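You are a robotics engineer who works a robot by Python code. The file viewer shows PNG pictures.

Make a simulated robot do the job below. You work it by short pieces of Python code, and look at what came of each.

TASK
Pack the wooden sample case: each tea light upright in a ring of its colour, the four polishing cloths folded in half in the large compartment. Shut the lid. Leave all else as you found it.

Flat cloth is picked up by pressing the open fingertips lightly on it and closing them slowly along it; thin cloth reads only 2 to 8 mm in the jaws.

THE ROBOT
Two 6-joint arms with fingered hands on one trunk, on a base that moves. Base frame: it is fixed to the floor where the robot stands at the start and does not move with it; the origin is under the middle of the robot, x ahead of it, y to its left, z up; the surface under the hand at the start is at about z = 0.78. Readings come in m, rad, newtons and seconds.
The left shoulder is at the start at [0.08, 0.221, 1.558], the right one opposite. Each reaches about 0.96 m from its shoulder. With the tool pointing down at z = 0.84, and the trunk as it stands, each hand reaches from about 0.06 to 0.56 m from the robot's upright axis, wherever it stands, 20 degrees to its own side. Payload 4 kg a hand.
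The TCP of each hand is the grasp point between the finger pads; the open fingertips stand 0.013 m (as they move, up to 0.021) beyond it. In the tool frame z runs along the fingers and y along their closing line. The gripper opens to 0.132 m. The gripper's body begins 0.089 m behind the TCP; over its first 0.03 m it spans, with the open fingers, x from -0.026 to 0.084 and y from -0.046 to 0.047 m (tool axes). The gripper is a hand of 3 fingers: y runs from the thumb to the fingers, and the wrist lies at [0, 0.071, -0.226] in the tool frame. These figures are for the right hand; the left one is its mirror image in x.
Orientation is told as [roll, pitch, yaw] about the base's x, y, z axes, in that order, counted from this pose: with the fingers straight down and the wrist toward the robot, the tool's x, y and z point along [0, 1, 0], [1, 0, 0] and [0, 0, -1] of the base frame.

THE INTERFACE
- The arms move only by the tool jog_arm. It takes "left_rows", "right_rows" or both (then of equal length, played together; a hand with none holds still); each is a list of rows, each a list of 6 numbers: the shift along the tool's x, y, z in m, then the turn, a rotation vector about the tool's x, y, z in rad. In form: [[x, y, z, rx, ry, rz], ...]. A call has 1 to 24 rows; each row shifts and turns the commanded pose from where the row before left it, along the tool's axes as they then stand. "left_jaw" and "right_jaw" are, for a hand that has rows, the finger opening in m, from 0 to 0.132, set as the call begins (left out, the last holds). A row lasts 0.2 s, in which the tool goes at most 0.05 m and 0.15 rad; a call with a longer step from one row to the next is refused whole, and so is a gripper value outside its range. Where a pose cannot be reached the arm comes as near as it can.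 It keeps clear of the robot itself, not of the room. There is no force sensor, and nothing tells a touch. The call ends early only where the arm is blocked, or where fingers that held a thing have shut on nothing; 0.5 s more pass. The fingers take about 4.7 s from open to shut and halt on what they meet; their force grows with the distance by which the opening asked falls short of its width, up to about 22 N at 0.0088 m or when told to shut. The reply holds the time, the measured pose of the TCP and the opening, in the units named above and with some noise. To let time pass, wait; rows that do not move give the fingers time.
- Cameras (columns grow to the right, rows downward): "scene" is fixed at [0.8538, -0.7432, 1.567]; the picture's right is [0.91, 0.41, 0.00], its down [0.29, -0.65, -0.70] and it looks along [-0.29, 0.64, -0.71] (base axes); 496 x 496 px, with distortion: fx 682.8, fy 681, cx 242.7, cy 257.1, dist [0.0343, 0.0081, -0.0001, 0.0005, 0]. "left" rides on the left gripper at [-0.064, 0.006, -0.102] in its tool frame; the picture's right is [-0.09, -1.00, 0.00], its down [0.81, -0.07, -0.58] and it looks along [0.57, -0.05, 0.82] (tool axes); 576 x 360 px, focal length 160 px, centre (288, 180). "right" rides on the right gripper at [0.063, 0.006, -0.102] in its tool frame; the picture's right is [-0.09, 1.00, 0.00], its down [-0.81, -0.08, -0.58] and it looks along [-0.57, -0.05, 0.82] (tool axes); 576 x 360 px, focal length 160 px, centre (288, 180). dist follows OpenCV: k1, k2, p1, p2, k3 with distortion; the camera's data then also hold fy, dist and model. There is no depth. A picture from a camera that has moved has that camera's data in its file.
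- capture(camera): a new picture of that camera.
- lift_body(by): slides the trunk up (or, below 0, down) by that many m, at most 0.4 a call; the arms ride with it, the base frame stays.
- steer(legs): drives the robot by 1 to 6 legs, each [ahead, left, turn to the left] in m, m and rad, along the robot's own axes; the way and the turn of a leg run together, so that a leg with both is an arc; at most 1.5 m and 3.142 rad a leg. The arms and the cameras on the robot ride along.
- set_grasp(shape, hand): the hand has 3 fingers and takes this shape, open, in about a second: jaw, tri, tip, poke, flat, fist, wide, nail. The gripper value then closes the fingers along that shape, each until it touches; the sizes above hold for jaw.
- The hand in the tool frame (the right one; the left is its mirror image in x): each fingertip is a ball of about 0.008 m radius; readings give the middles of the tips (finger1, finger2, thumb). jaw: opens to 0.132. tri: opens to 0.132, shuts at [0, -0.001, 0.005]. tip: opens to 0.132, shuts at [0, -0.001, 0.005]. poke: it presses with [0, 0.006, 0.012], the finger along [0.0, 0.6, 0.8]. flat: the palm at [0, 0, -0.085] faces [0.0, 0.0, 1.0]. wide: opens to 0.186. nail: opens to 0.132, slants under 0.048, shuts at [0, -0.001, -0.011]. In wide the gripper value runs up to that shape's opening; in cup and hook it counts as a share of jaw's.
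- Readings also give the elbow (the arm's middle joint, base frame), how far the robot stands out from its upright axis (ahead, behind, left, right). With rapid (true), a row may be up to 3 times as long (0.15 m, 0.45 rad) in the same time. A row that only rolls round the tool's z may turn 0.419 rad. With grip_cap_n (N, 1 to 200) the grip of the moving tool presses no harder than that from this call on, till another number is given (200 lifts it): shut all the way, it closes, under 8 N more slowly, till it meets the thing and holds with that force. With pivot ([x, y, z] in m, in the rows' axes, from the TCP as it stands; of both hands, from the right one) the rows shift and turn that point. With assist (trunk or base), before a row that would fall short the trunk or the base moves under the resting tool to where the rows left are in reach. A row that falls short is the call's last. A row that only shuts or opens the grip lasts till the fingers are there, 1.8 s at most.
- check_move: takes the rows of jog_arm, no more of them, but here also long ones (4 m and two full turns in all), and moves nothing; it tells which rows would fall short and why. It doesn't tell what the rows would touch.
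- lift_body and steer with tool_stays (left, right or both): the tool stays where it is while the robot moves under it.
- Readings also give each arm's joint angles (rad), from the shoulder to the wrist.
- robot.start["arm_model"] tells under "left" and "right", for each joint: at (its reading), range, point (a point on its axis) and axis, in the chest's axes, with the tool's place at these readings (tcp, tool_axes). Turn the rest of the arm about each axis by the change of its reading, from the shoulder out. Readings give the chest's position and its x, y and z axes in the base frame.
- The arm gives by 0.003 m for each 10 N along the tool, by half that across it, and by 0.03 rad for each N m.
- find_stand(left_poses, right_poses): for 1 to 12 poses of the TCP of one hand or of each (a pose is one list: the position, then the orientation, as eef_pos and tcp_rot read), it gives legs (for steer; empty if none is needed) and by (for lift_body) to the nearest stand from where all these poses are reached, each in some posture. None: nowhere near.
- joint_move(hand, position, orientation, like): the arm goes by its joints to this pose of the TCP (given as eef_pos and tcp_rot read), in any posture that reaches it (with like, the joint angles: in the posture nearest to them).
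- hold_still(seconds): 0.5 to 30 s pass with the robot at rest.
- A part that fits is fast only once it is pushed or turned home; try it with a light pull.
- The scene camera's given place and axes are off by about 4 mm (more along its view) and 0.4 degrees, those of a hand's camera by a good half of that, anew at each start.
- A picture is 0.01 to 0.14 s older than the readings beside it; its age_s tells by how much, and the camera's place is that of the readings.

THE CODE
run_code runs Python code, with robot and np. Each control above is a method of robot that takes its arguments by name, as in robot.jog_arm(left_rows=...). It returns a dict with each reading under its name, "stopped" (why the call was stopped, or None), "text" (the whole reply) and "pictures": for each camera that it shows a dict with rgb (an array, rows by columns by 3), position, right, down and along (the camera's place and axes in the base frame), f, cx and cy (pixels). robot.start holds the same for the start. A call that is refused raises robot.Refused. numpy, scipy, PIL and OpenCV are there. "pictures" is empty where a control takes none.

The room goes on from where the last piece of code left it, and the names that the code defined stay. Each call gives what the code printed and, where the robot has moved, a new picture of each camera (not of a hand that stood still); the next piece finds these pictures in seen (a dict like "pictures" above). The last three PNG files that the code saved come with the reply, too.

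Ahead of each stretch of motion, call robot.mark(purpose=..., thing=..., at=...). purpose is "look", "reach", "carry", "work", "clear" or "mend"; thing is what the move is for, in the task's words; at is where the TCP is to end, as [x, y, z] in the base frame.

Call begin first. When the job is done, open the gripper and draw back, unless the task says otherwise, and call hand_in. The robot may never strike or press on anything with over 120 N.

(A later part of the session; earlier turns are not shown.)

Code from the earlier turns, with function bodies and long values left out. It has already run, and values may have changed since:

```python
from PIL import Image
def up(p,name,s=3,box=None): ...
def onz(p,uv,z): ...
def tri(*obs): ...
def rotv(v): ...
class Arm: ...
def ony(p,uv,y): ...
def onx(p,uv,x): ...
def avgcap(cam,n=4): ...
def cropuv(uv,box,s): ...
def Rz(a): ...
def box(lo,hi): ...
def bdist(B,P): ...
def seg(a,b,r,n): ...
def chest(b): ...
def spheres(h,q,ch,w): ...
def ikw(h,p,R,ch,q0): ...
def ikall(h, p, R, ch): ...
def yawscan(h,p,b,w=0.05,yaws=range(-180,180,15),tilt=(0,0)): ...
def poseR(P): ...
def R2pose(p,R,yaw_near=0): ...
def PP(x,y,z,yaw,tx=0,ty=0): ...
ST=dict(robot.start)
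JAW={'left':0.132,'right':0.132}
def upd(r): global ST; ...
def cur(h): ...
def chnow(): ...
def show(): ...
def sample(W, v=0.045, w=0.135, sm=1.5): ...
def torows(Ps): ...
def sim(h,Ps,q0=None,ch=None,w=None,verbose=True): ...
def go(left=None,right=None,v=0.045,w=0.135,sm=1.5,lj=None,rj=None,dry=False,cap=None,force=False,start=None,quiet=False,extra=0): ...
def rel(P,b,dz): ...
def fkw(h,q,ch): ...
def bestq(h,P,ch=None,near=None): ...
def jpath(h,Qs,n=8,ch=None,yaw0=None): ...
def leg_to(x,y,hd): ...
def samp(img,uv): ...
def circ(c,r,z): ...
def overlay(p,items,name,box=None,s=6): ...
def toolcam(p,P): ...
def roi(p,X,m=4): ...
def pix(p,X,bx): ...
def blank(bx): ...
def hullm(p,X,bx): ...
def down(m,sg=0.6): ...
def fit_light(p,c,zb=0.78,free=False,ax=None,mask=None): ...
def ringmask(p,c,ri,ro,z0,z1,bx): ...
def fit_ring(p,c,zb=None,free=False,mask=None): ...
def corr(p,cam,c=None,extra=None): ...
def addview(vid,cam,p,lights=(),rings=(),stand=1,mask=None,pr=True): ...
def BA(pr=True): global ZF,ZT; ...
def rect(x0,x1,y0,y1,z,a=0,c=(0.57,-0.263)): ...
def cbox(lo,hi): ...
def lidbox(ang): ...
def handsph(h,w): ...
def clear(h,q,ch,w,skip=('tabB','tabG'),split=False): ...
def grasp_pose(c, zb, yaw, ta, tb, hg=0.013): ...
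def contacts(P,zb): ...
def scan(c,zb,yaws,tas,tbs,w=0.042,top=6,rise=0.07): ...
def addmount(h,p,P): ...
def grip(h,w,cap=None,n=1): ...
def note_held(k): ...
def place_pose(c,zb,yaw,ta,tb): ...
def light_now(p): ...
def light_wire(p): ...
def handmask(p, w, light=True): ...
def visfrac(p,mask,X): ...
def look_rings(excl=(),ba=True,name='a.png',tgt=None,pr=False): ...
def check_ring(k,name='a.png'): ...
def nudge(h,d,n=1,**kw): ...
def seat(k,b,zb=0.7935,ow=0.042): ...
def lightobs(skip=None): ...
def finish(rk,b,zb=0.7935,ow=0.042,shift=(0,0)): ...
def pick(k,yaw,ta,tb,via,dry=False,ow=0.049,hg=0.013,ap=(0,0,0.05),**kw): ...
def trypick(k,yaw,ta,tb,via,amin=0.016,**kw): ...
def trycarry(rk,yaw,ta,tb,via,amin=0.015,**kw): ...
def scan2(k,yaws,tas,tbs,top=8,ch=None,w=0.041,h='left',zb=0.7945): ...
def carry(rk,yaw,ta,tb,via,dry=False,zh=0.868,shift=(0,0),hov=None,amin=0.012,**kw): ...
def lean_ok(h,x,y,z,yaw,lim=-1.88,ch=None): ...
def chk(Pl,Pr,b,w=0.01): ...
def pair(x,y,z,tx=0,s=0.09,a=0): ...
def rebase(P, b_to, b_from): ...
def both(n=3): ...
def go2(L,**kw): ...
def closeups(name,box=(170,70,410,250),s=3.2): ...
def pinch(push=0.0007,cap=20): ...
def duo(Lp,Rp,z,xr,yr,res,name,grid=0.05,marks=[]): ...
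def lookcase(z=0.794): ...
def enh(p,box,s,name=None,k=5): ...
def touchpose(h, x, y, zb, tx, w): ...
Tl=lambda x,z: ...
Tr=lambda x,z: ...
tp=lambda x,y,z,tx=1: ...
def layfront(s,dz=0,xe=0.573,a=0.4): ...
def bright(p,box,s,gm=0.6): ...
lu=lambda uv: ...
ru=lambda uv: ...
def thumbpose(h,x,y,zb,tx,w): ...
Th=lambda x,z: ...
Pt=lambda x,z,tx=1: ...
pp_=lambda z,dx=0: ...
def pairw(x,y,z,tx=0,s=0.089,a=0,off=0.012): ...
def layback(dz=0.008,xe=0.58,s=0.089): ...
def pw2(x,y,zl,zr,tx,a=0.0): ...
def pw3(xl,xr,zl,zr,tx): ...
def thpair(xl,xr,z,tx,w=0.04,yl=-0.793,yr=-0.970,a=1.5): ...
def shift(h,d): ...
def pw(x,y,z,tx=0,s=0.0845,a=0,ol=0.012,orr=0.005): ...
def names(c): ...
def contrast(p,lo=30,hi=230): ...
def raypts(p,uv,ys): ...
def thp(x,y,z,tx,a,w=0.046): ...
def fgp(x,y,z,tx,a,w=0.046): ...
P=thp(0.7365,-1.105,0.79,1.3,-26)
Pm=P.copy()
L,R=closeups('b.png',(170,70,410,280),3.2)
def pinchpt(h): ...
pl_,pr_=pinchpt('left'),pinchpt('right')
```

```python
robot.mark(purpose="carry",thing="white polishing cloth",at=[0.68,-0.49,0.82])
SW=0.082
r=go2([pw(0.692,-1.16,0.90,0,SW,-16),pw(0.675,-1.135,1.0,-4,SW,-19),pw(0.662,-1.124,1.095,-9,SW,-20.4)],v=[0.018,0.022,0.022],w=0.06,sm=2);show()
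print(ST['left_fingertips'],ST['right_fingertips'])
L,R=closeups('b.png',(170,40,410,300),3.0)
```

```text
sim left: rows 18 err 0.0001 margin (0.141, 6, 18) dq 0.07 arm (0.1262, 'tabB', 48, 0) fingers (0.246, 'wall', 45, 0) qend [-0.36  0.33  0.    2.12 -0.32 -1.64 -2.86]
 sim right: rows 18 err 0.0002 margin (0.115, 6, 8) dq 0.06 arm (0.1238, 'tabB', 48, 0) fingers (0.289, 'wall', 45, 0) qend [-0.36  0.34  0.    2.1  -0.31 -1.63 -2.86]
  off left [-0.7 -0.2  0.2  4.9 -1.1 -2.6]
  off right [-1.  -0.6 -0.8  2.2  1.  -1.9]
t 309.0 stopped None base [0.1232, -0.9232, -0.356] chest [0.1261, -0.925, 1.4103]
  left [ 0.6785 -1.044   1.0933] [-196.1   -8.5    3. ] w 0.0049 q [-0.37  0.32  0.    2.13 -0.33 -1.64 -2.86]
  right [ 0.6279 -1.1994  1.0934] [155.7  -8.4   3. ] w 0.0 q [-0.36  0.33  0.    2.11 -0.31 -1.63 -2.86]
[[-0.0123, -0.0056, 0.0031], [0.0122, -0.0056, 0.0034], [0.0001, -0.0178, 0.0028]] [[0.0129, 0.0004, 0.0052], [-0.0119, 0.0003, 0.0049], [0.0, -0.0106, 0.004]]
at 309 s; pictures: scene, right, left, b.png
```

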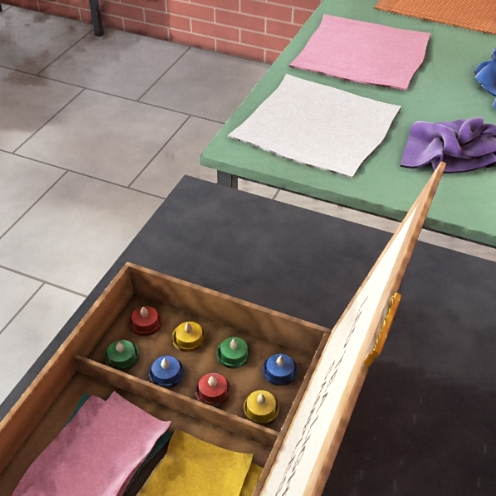

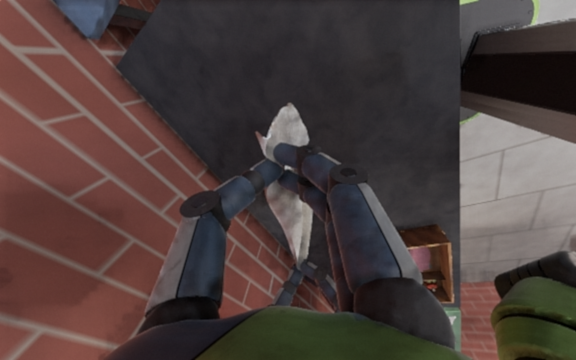

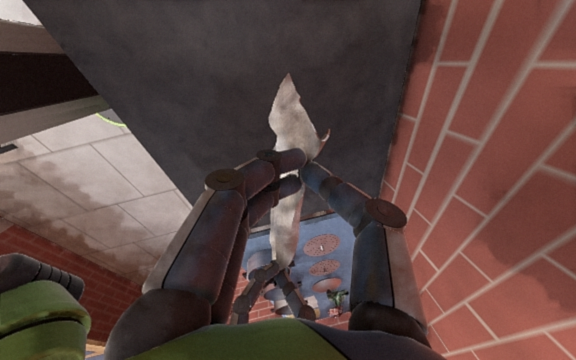

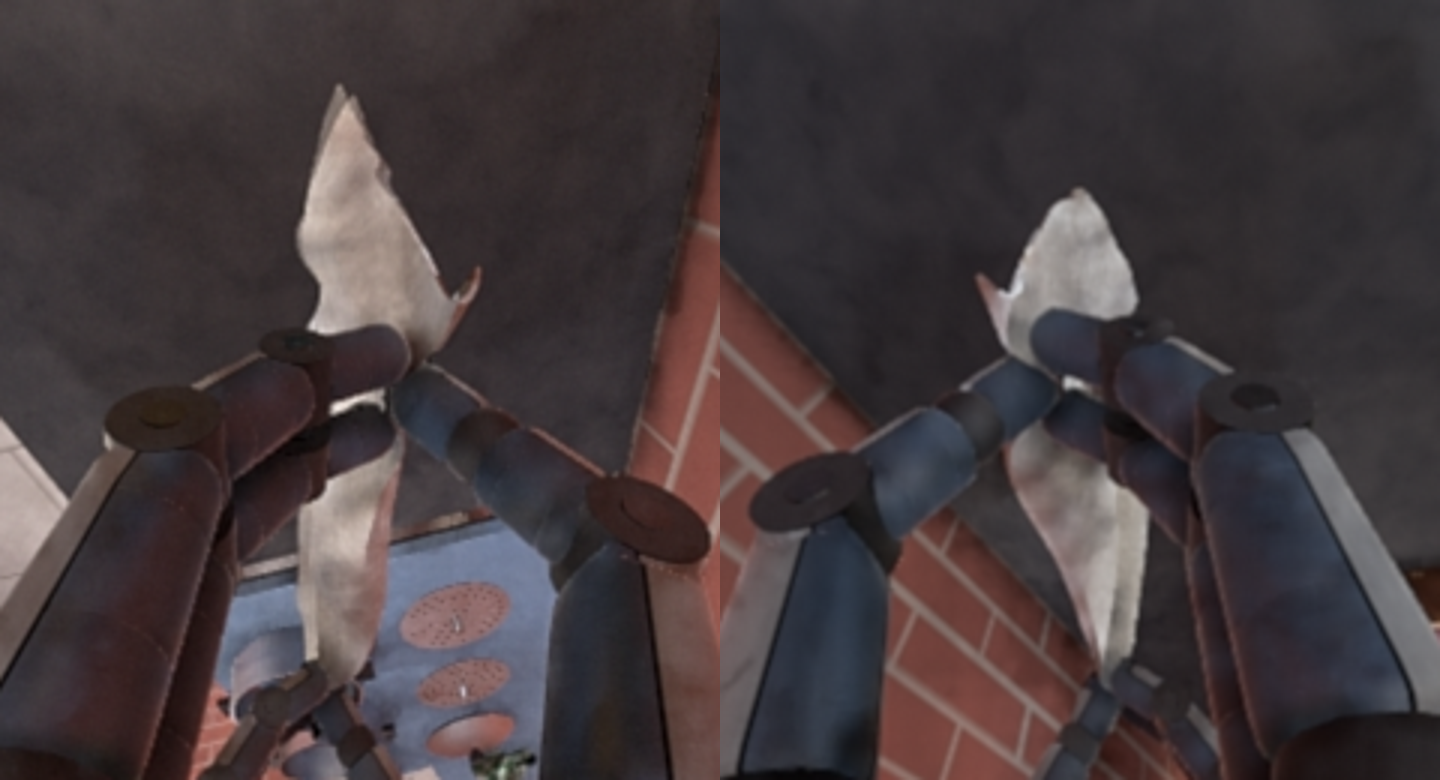

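```python
r=upd(robot.steer(legs=[leg_to(0.088,-0.495,0)]));show()
print(ST['left_fingertips'],ST['right_fingertips'])
L,R=closeups('a.png',(200,40,380,220),4.2)
Sx=corr(avgcap('scene',2),'scene');up(Sx,'b.png',4,(80,260,330,496))
```

```text
t 312.1 stopped None base [0.0937, -0.5004, -0.001] chest [0.092, -0.5045, 1.4103]
  left [ 0.6517 -0.4262  1.0932] [-176.1   -9.    -0.2] w 0.0047 q [-0.37  0.32  0.    2.13 -0.33 -1.64 -2.86]
  right [ 0.6575 -0.5897  1.093 ] [175.8  -8.9  -0.1] w 0.0 q [-0.36  0.33  0.    2.11 -0.31 -1.63 -2.86]
[[-0.0123, -0.0056, 0.0031], [0.0122, -0.0056, 0.0034], [0.0001, -0.0178, 0.0028]] [[0.0123, -0.0005, 0.0051], [-0.0126, 0.0016, 0.0049], [0.0, -0.0106, 0.004]]
at 313 s; pictures: scene, right, left, a.png, b.png
```

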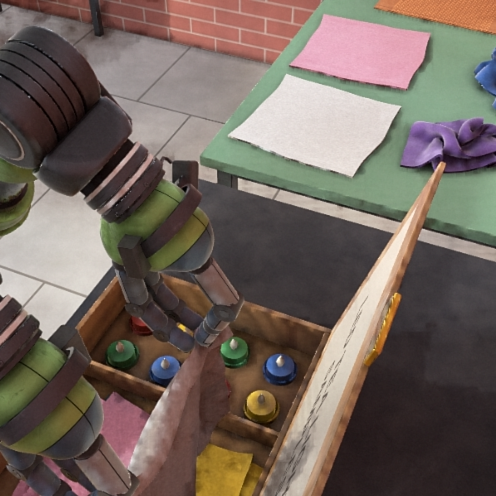

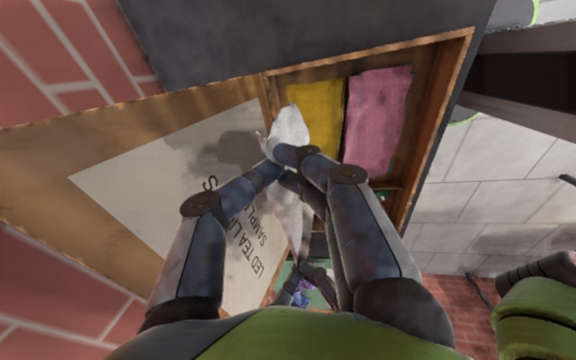

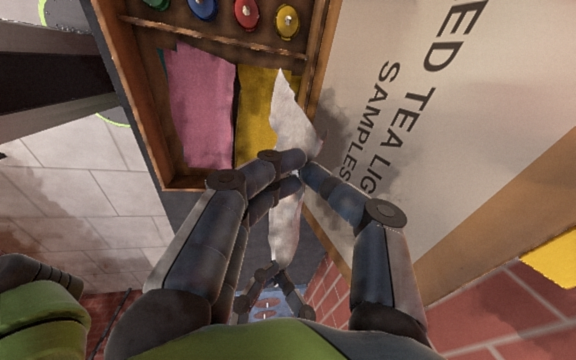

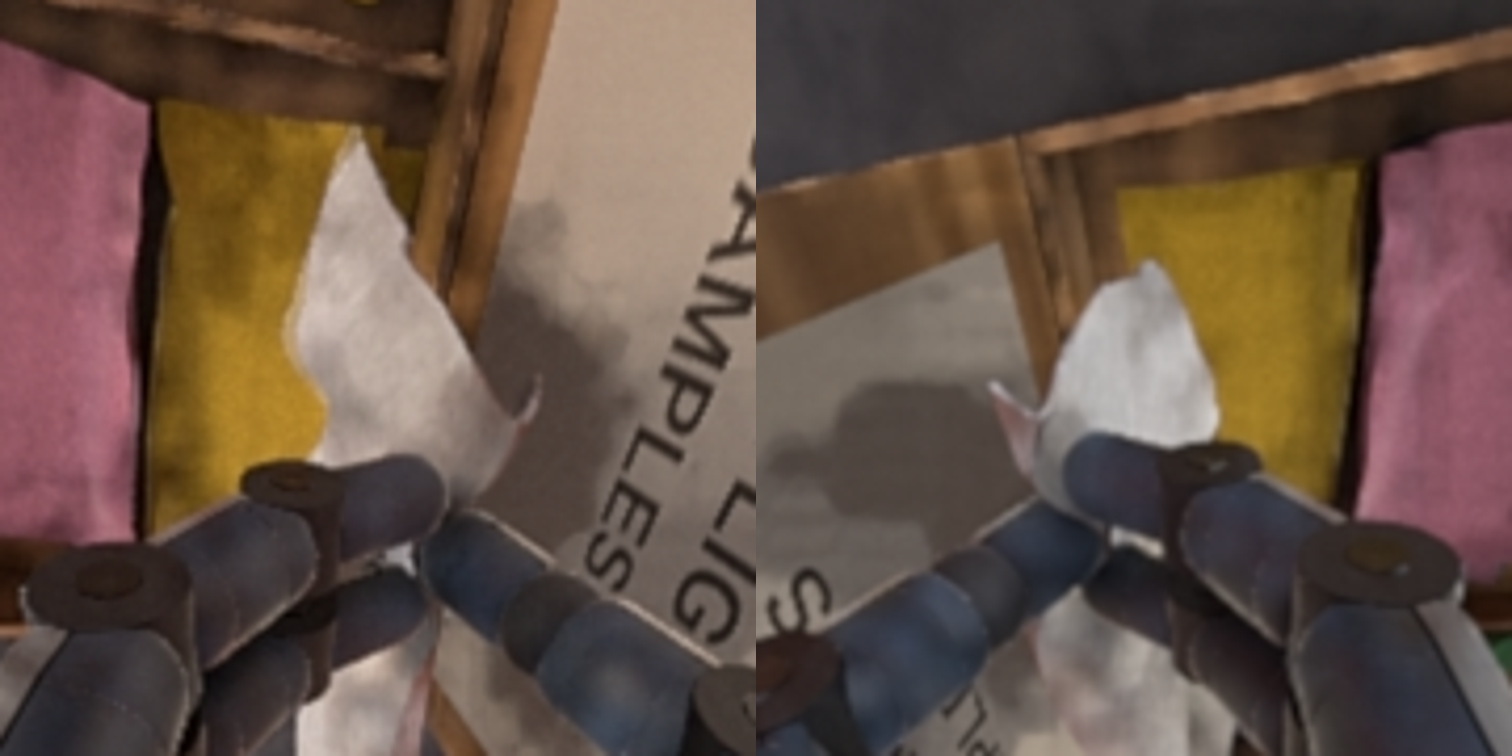

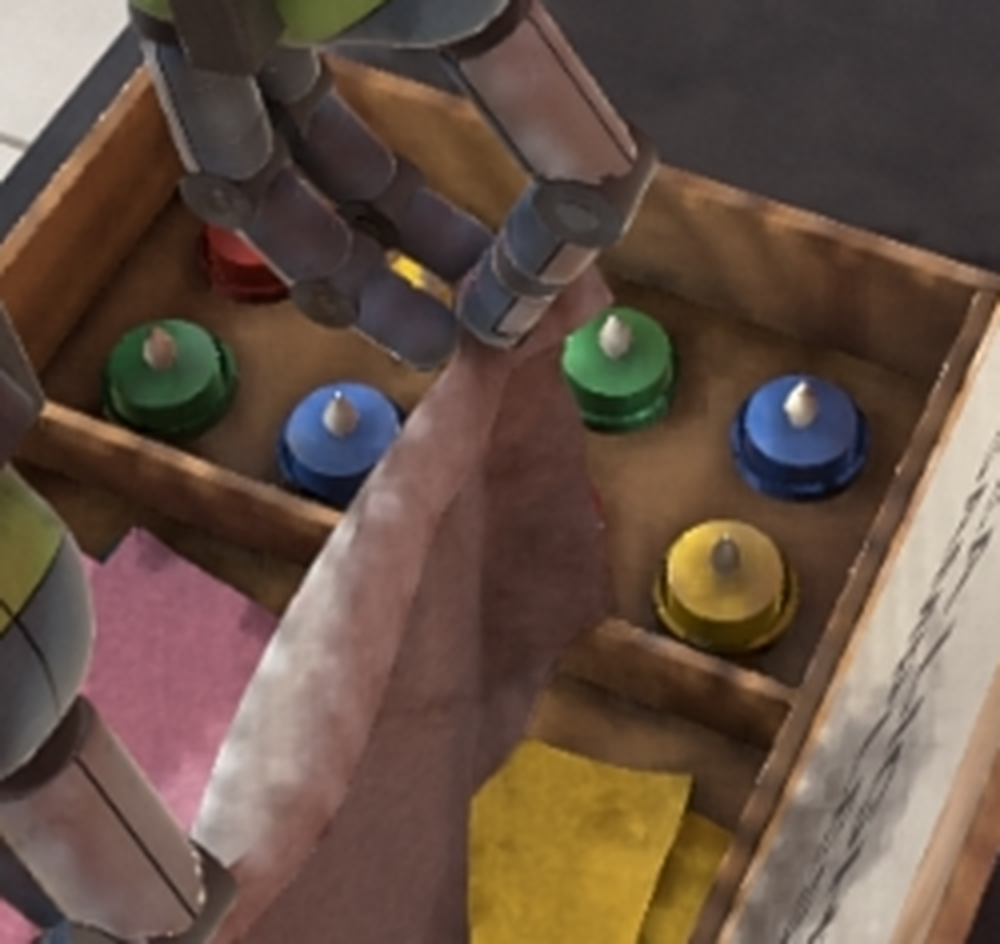

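```python
L,R=both(4);Sx=corr(avgcap('scene',3),'scene')
a=overlay(L,[],None,(250,55,350,165),7);b=overlay(R,[],None,(240,75,340,185),7);K=Image.new('RGB',(a.width*2,a.height));K.paste(a,(0,0));K.paste(b,(a.width,0));K.save('a.png')
up(Sx,'b.png',6,(120,310,260,496))
print('pinches',pinchpt('left').round(4),pinchpt('right').round(4))
print('NL',tri((Sx,(233,413)),(L,(285,70))),'FL',tri((Sx,(232.8,335)),(L,(328,130))))
for z in (0.91,0.89,0.87): print('NR',np.round(onz(R,(293,103),z),3))
for z in (1.08,1.07,1.06): print('FR',np.round(onz(R,(256,131),z),3))
```

```text
pinches [ 0.6637 -0.4254  1.092 ] [ 0.6632 -0.59    1.0893]
NL (array([ 0.6694, -0.3659,  0.8824]), [0.0015, 0.0015]) FL (array([ 0.6837, -0.3961,  1.0712]), [0.0001, 0.0001])
NR [ 0.672 -0.6    0.91 ]
NR [ 0.675 -0.596  0.89 ]
NR [ 0.678 -0.593  0.87 ]
FR [ 0.676 -0.614  1.08 ]
FR [ 0.681 -0.611  1.07 ]
FR [ 0.685 -0.608  1.06 ]
at 314 s; pictures: a.png, b.png
```

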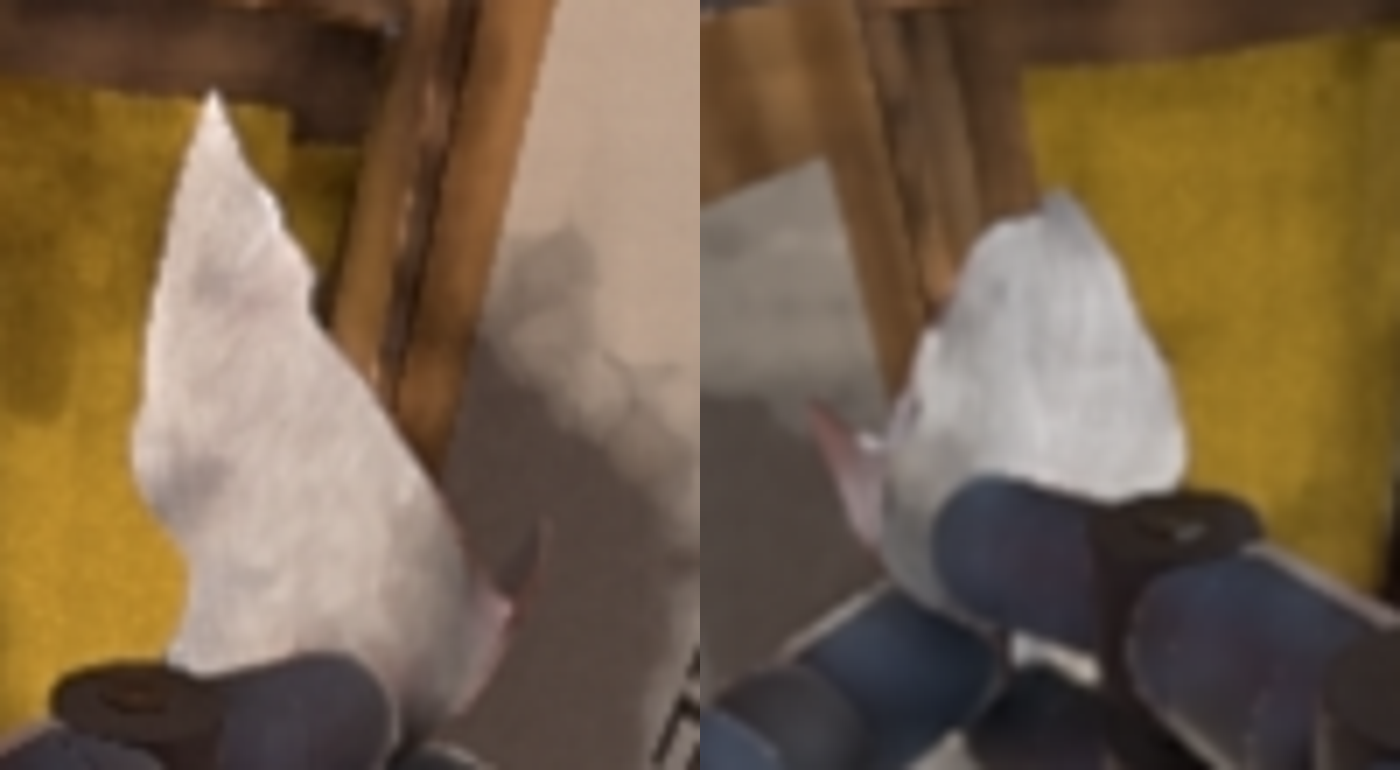

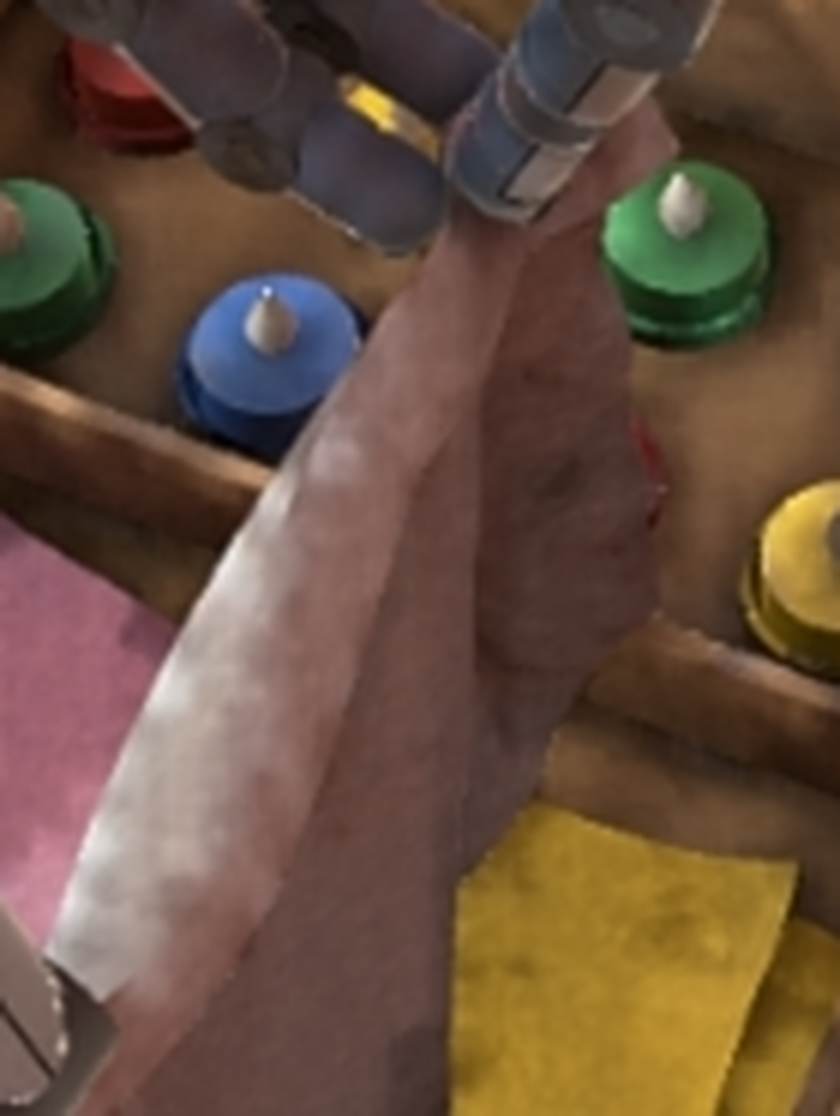

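```python
YC=-0.497
def pz(x,z,tx,dzl=-0.017,dxl=0.0,s_=0.083,y=YC):
    l,_=pw(x+dxl,y,z+dzl,tx,s_,0.4);_,r_=pw(x,y,z,tx,s_,0.4);return l,r_
Z1=[pz(0.682,1.062,-10,-0.014),pz(0.694,1.034,-11),pz(0.682,1.012,-10),pz(0.60,0.938,-8),pz(0.552,0.897,-8)]
r=go2(Z1,v=[0.016,0.014,0.014,0.016,0.015],w=0.06,sm=2.5);show()
print(ST['left_fingertips'],ST['right_fingertips'])
L,R,Sx=lookcase(0.802)
```

```text
sim left: rows 22 err 0.0002 margin (0.146, 6, 1) dq 0.05 arm (0.093, 'lid', 48, 8) fingers (0.0624, 'lid', 45, 8) qend [-0.47 -0.2   0.    2.05 -0.43 -1.13 -2.55]
 sim right: rows 22 err 0.0002 margin (0.139, 6, 1) dq 0.04 arm (0.091, 'lid', 48, 8) fingers (0.0579, 'cR', 0, 22) qend [-0.5  -0.15  0.    2.06 -0.43 -1.19 -2.57]
  off left [-0.6  1.3  0.2  0.8 -4.   3.8]
  off right [-0.5  1.4  0.8  0.6 -3.4  4.9]
t 319.2 stopped None base [0.0937, -0.5001, -0.001] chest [0.0906, -0.502, 1.4103]
  left [ 0.539  -0.4136  0.8785] [-175.6   -8.2    0.2] w 0.0047 q [-0.47 -0.21  0.    2.06 -0.44 -1.12 -2.54]
  right [ 0.5471 -0.5783  0.8971] [176.4  -8.2   0.2] w 0.0 q [-0.5  -0.16  0.    2.06 -0.44 -1.18 -2.57]
[[-0.0123, -0.0056, 0.0031], [0.0122, -0.0056, 0.0034], [0.0001, -0.0178, 0.0028]] [[0.0123, -0.0005, 0.0051], [-0.0126, 0.0016, 0.0049], [0.0, -0.0106, 0.004]]
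at 319 s; pictures: scene, right, left, a.png, b.png
```

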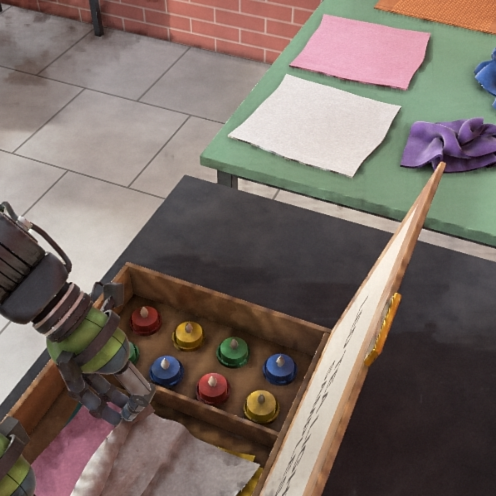

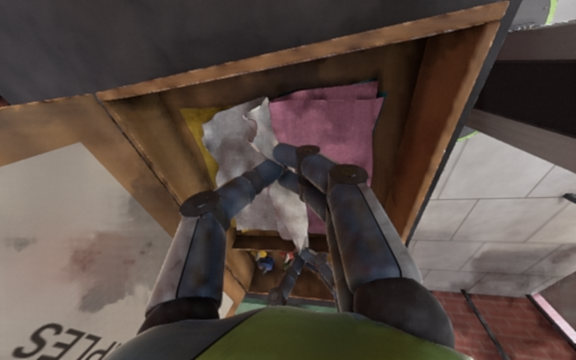

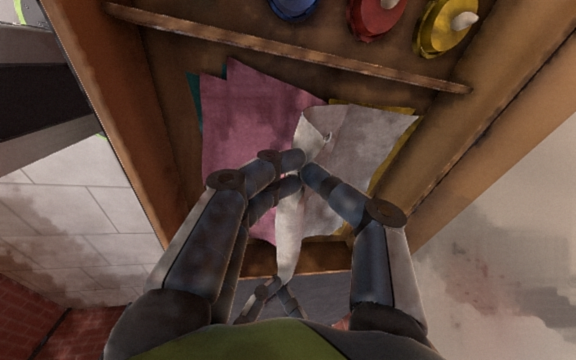

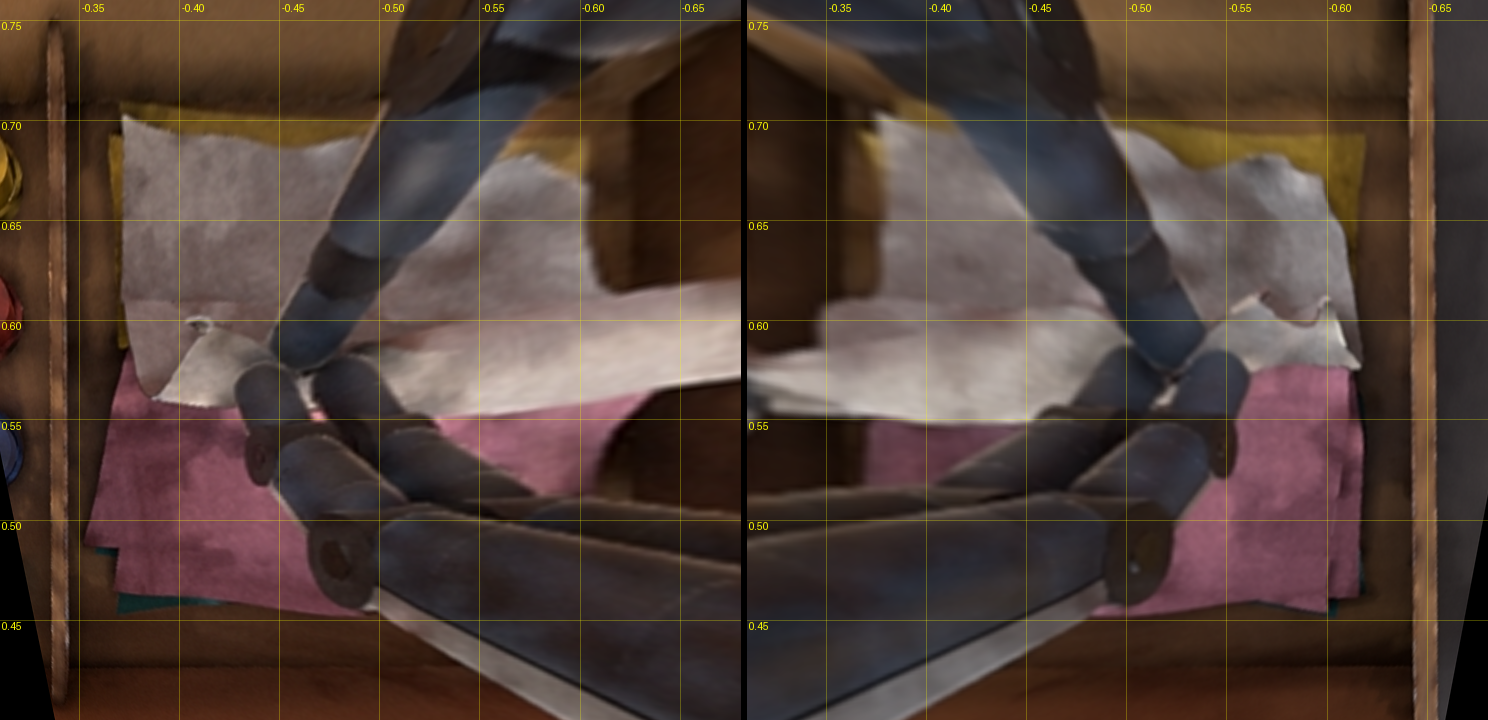

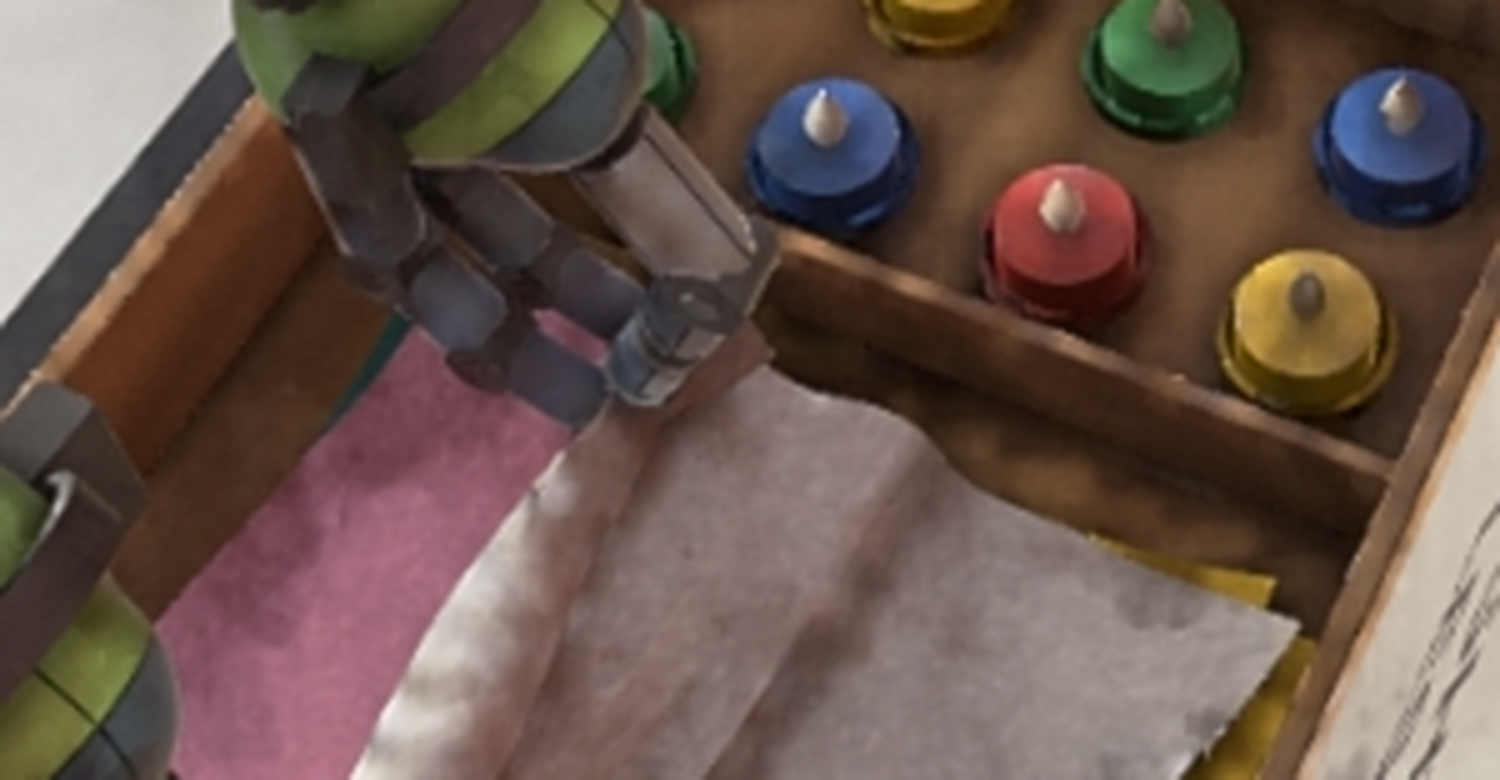

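```python
r=go2([pz(0.505,0.90,-6,-0.017,0.012)],v=0.011,w=0.06,sm=1.5);show()
print(ST['left_fingertips'],ST['right_fingertips'])
L,R,Sx=lookcase(0.802)
```

```text
sim left: rows 6 err 0.0001 margin (0.443, 3, 6) dq 0.02 arm (0.1194, 'cF', 50, 6) fingers (0.0644, 'cF', 20, 6) qend [-0.52 -0.26  0.    2.12 -0.44 -1.19 -2.52]
 sim right: rows 6 err 0.0002 margin (0.407, 3, 6) dq 0.02 arm (0.1345, 'cF', 50, 6) fingers (0.0595, 'cR', 0, 0) qend [-0.56 -0.24  0.    2.16 -0.45 -1.25 -2.53]
  off left [-0.4  0.9  0.8 -0.3  5.9 -4.8]
  off right [ 0.1  0.4 -0.5 -1.4 -0.5  0.5]
t 321.0 stopped None base [0.0937, -0.5001, -0.001] chest [0.0905, -0.5021, 1.4103]
  left [ 0.5041 -0.414   0.8825] [-175.6   -5.7   -0.3] w 0.0047 q [-0.52 -0.26  0.    2.13 -0.45 -1.2  -2.52]
  right [ 0.5007 -0.5793  0.899 ] [176.3  -6.   -0. ] w 0.0 q [-0.56 -0.25  0.    2.16 -0.45 -1.24 -2.52]
[[-0.0123, -0.0056, 0.0031], [0.0122, -0.0056, 0.0034], [0.0001, -0.0178, 0.0028]] [[0.0123, -0.0005, 0.0051], [-0.0126, 0.0016, 0.0049], [0.0, -0.0106, 0.004]]
at 321 s; pictures: scene, right, left, a.png, b.png
```

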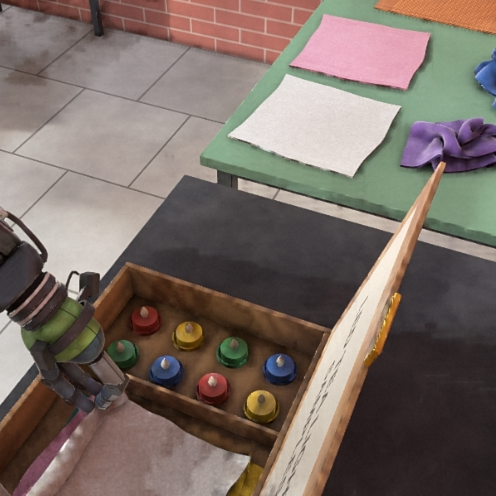

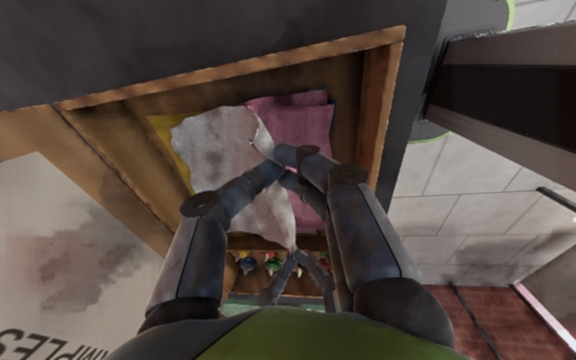

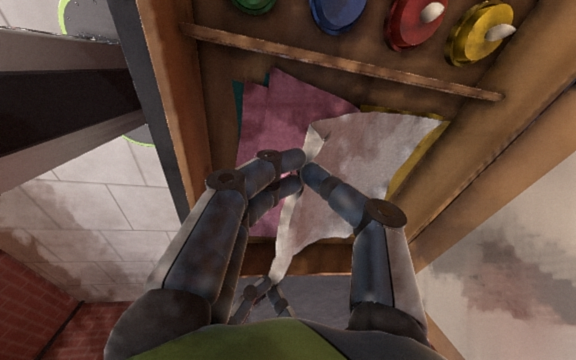

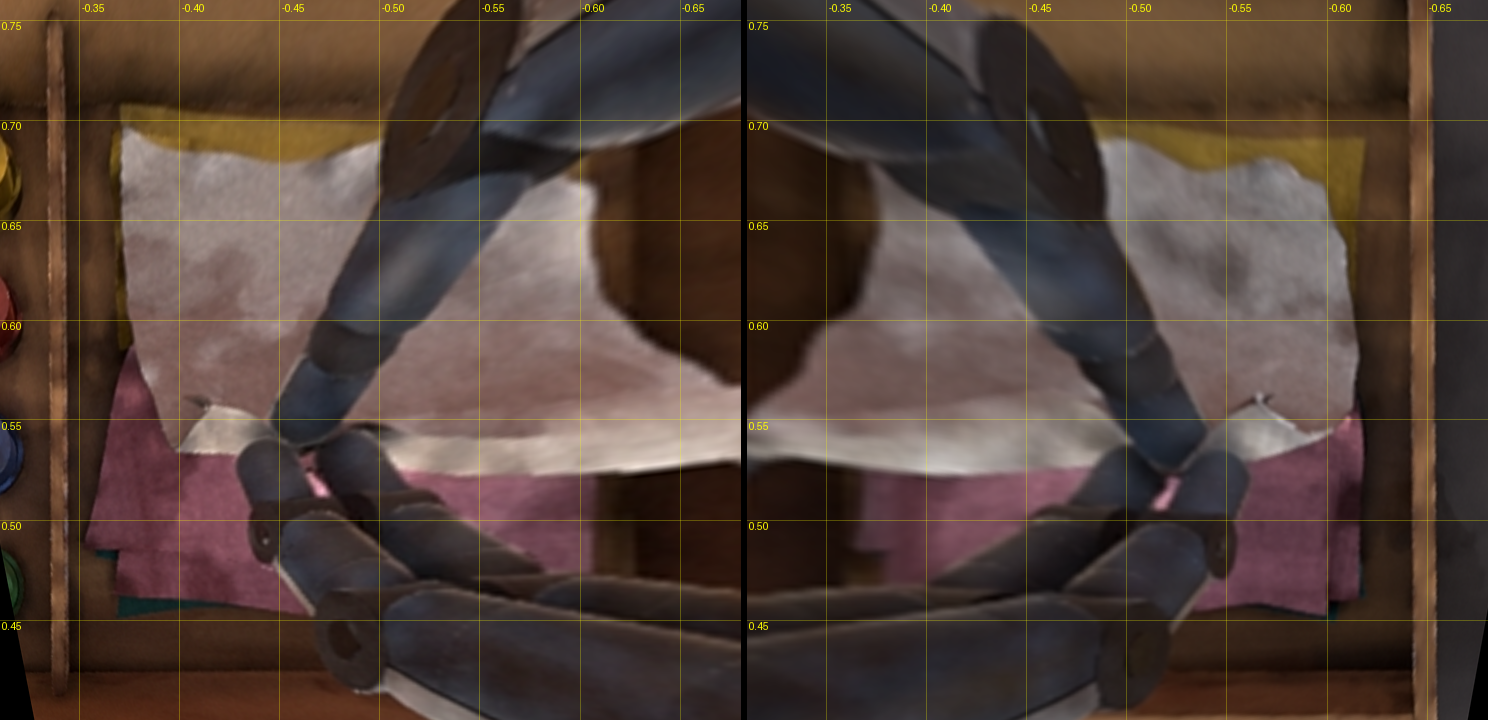

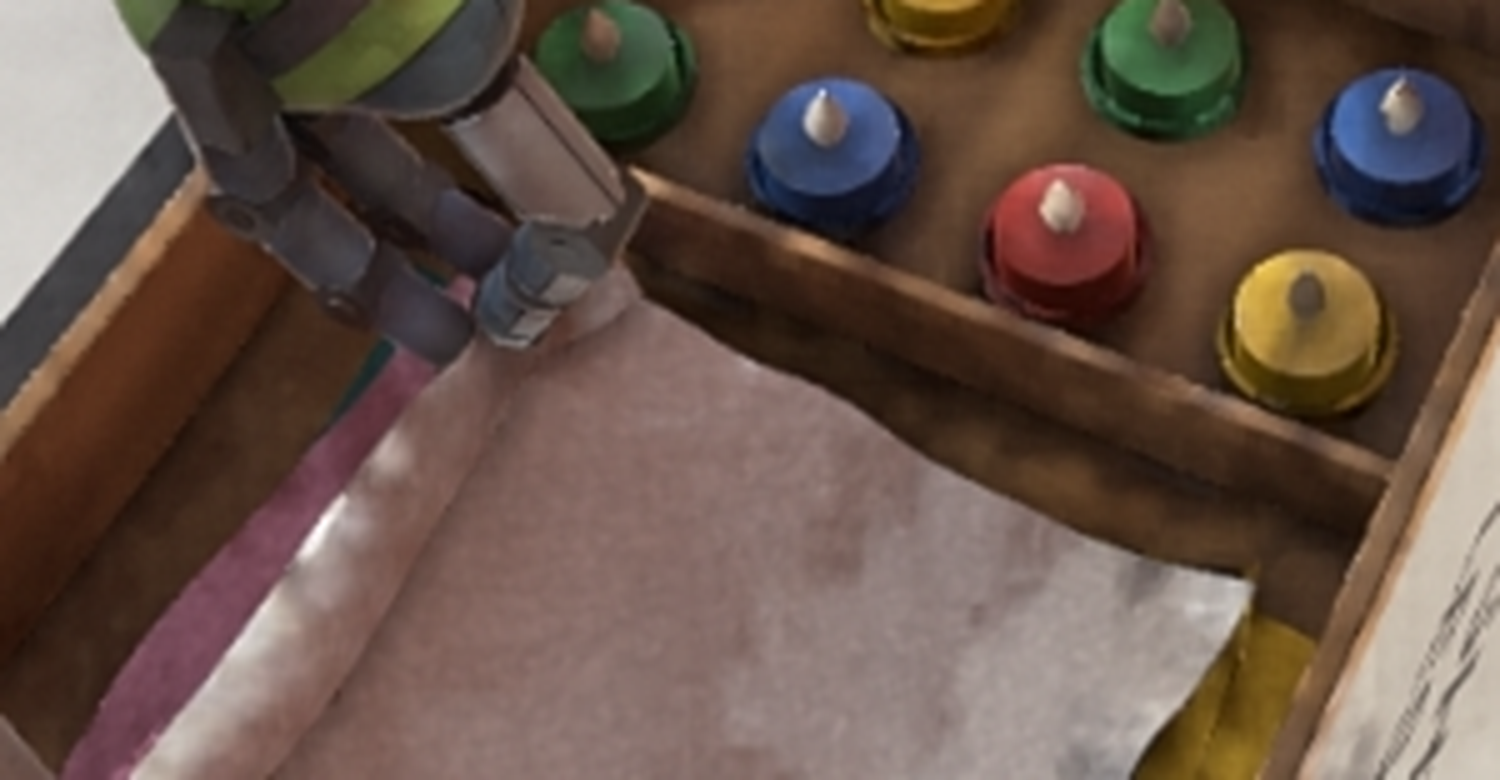

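```python
r=go2([pz(0.462,0.90,-5,-0.017,0.022)],v=0.010,w=0.06,sm=1.5);show()
print(ST['left_fingertips'],ST['right_fingertips'])
L,R,Sx=lookcase(0.802)
```

```text
sim left: rows 6 err 0.0001 margin (0.384, 3, 6) dq 0.02 arm (0.1119, 'cF', 50, 6) fingers (0.0388, 'cF', 17, 6) qend [-0.57 -0.33  0.    2.18 -0.47 -1.22 -2.47]
 sim right: rows 6 err 0.0002 margin (0.33, 3, 6) dq 0.02 arm (0.1279, 'cF', 50, 6) fingers (0.0412, 'cF', 0, 6) qend [-0.64 -0.33  0.    2.24 -0.49 -1.29 -2.46]
  off left [-0.2 -0.1 -0.3 -0.4 -4.8 -1.4]
  off right [-0.3 -0.6  0.4 -3.6  3.1  1.2]
t 323.0 stopped None base [0.0937, -0.5001, -0.001] chest [0.0902, -0.5021, 1.4103]
  left [ 0.4713 -0.415   0.8817] [-175.6   -5.3   -0.1] w 0.0047 q [-0.58 -0.34  0.    2.18 -0.48 -1.21 -2.45]
  right [ 0.4573 -0.5803  0.9   ] [176.2  -4.8   0. ] w 0.0 q [-0.64 -0.34  0.    2.24 -0.49 -1.29 -2.45]
[[-0.0123, -0.0056, 0.0031], [0.0122, -0.0056, 0.0034], [0.0001, -0.0178, 0.0028]] [[0.0123, -0.0005, 0.0051], [-0.0126, 0.0016, 0.0049], [0.0, -0.0106, 0.004]]
at 323 s; pictures: scene, right, left, a.png, b.png
```

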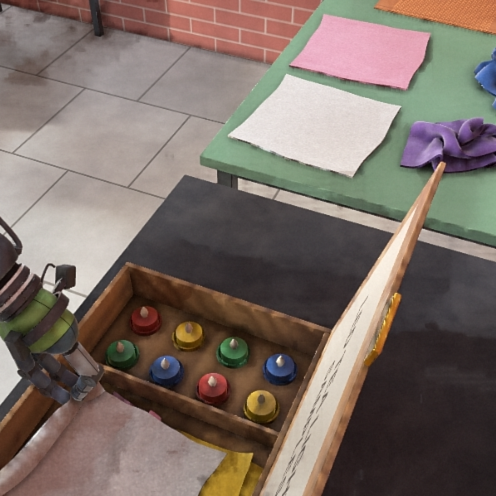

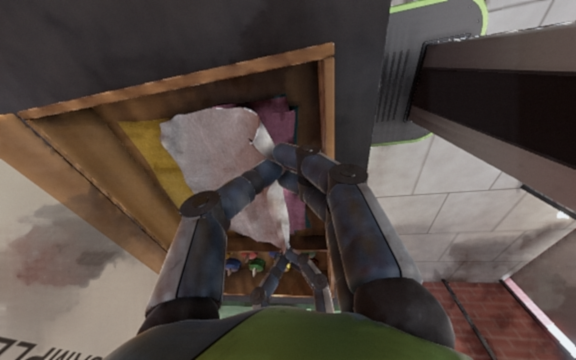

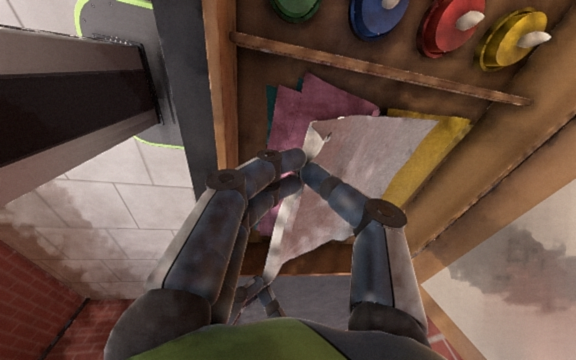

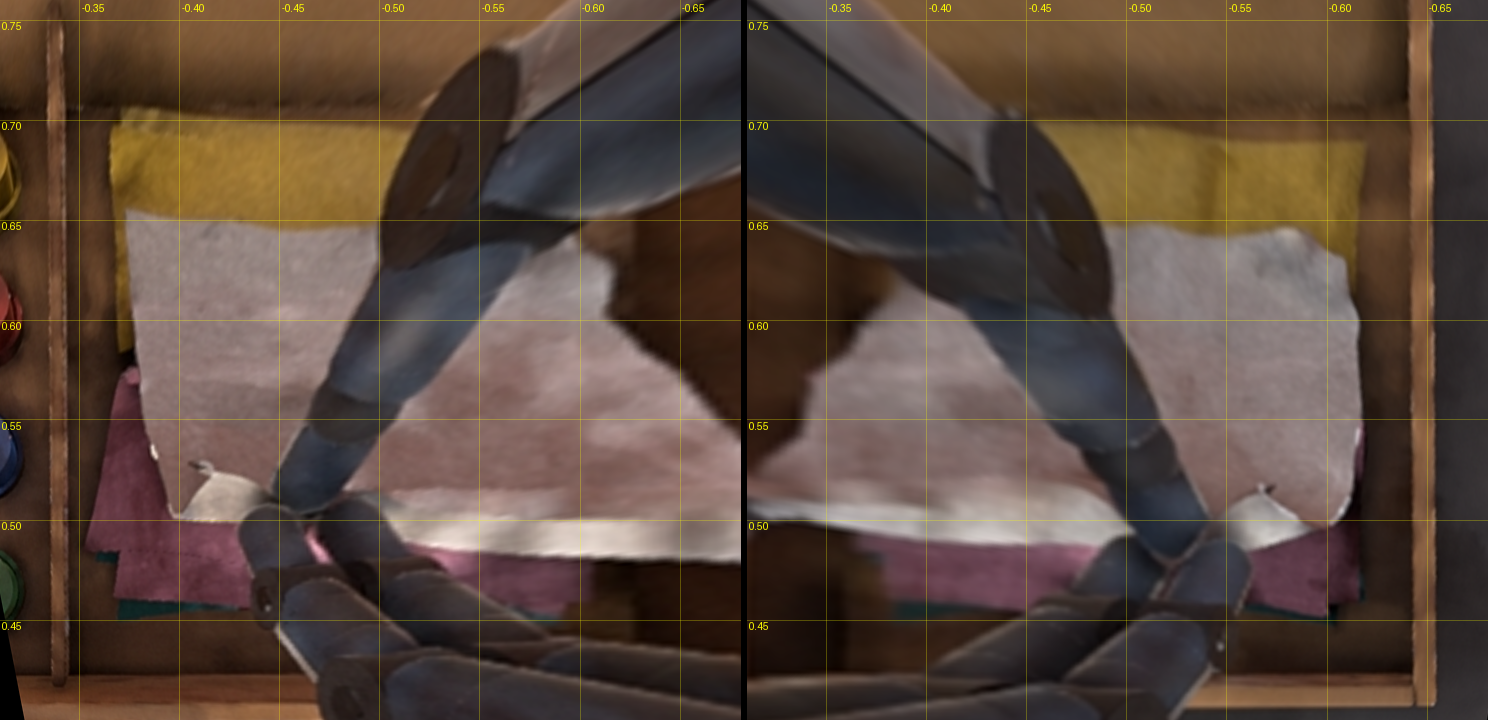

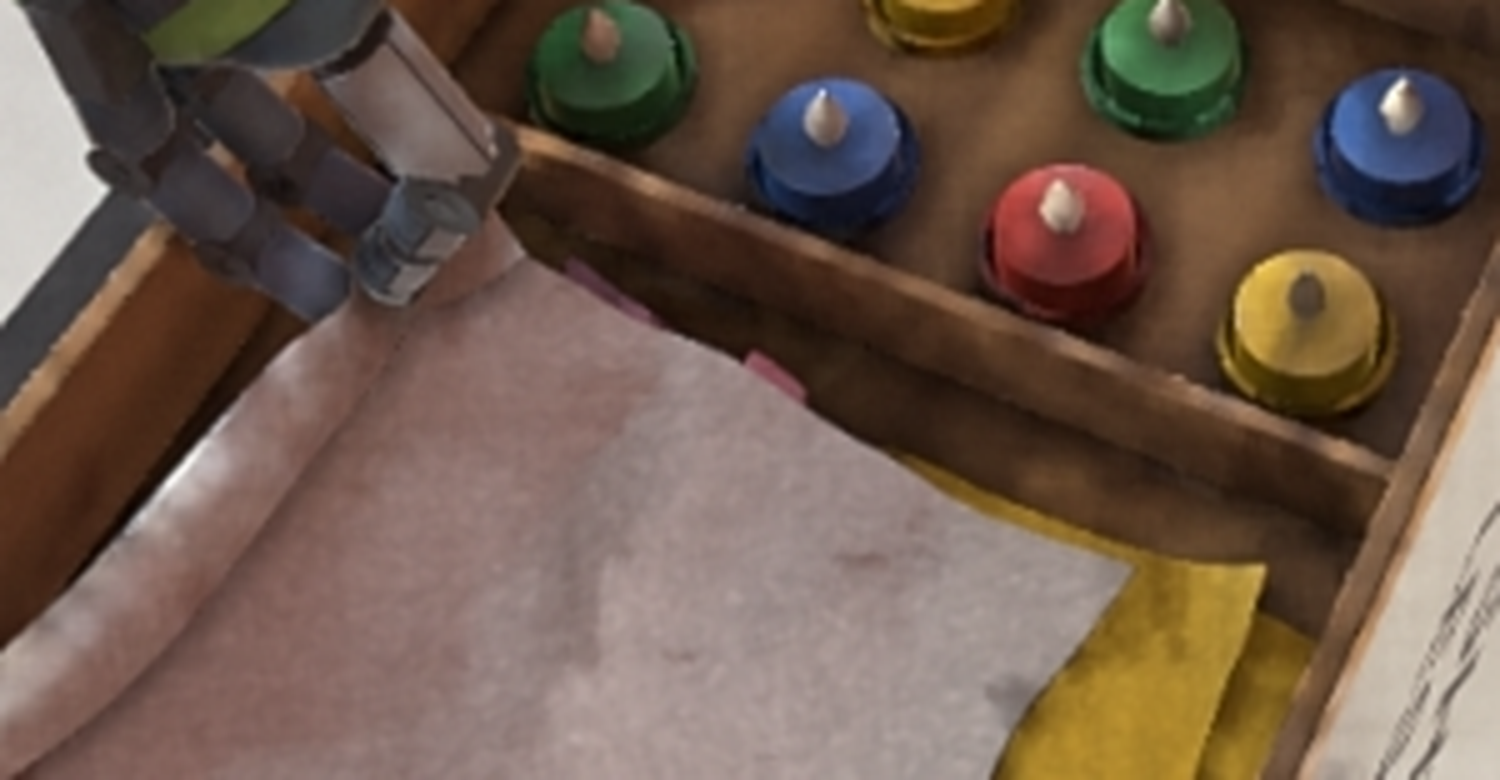

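```python
L,R=both(8)
a=overlay(contrast(R,40,200),[],None,(140,90,260,190),7);b=overlay(contrast(L,40,200),[],None,(290,200,390,270),7)
K=Image.new('RGB',(a.width+b.width,a.height));K.paste(a,(0,0));K.paste(b,(a.width,0));K.save('a.png')
```

```text
at 323 s; pictures: a.png
```

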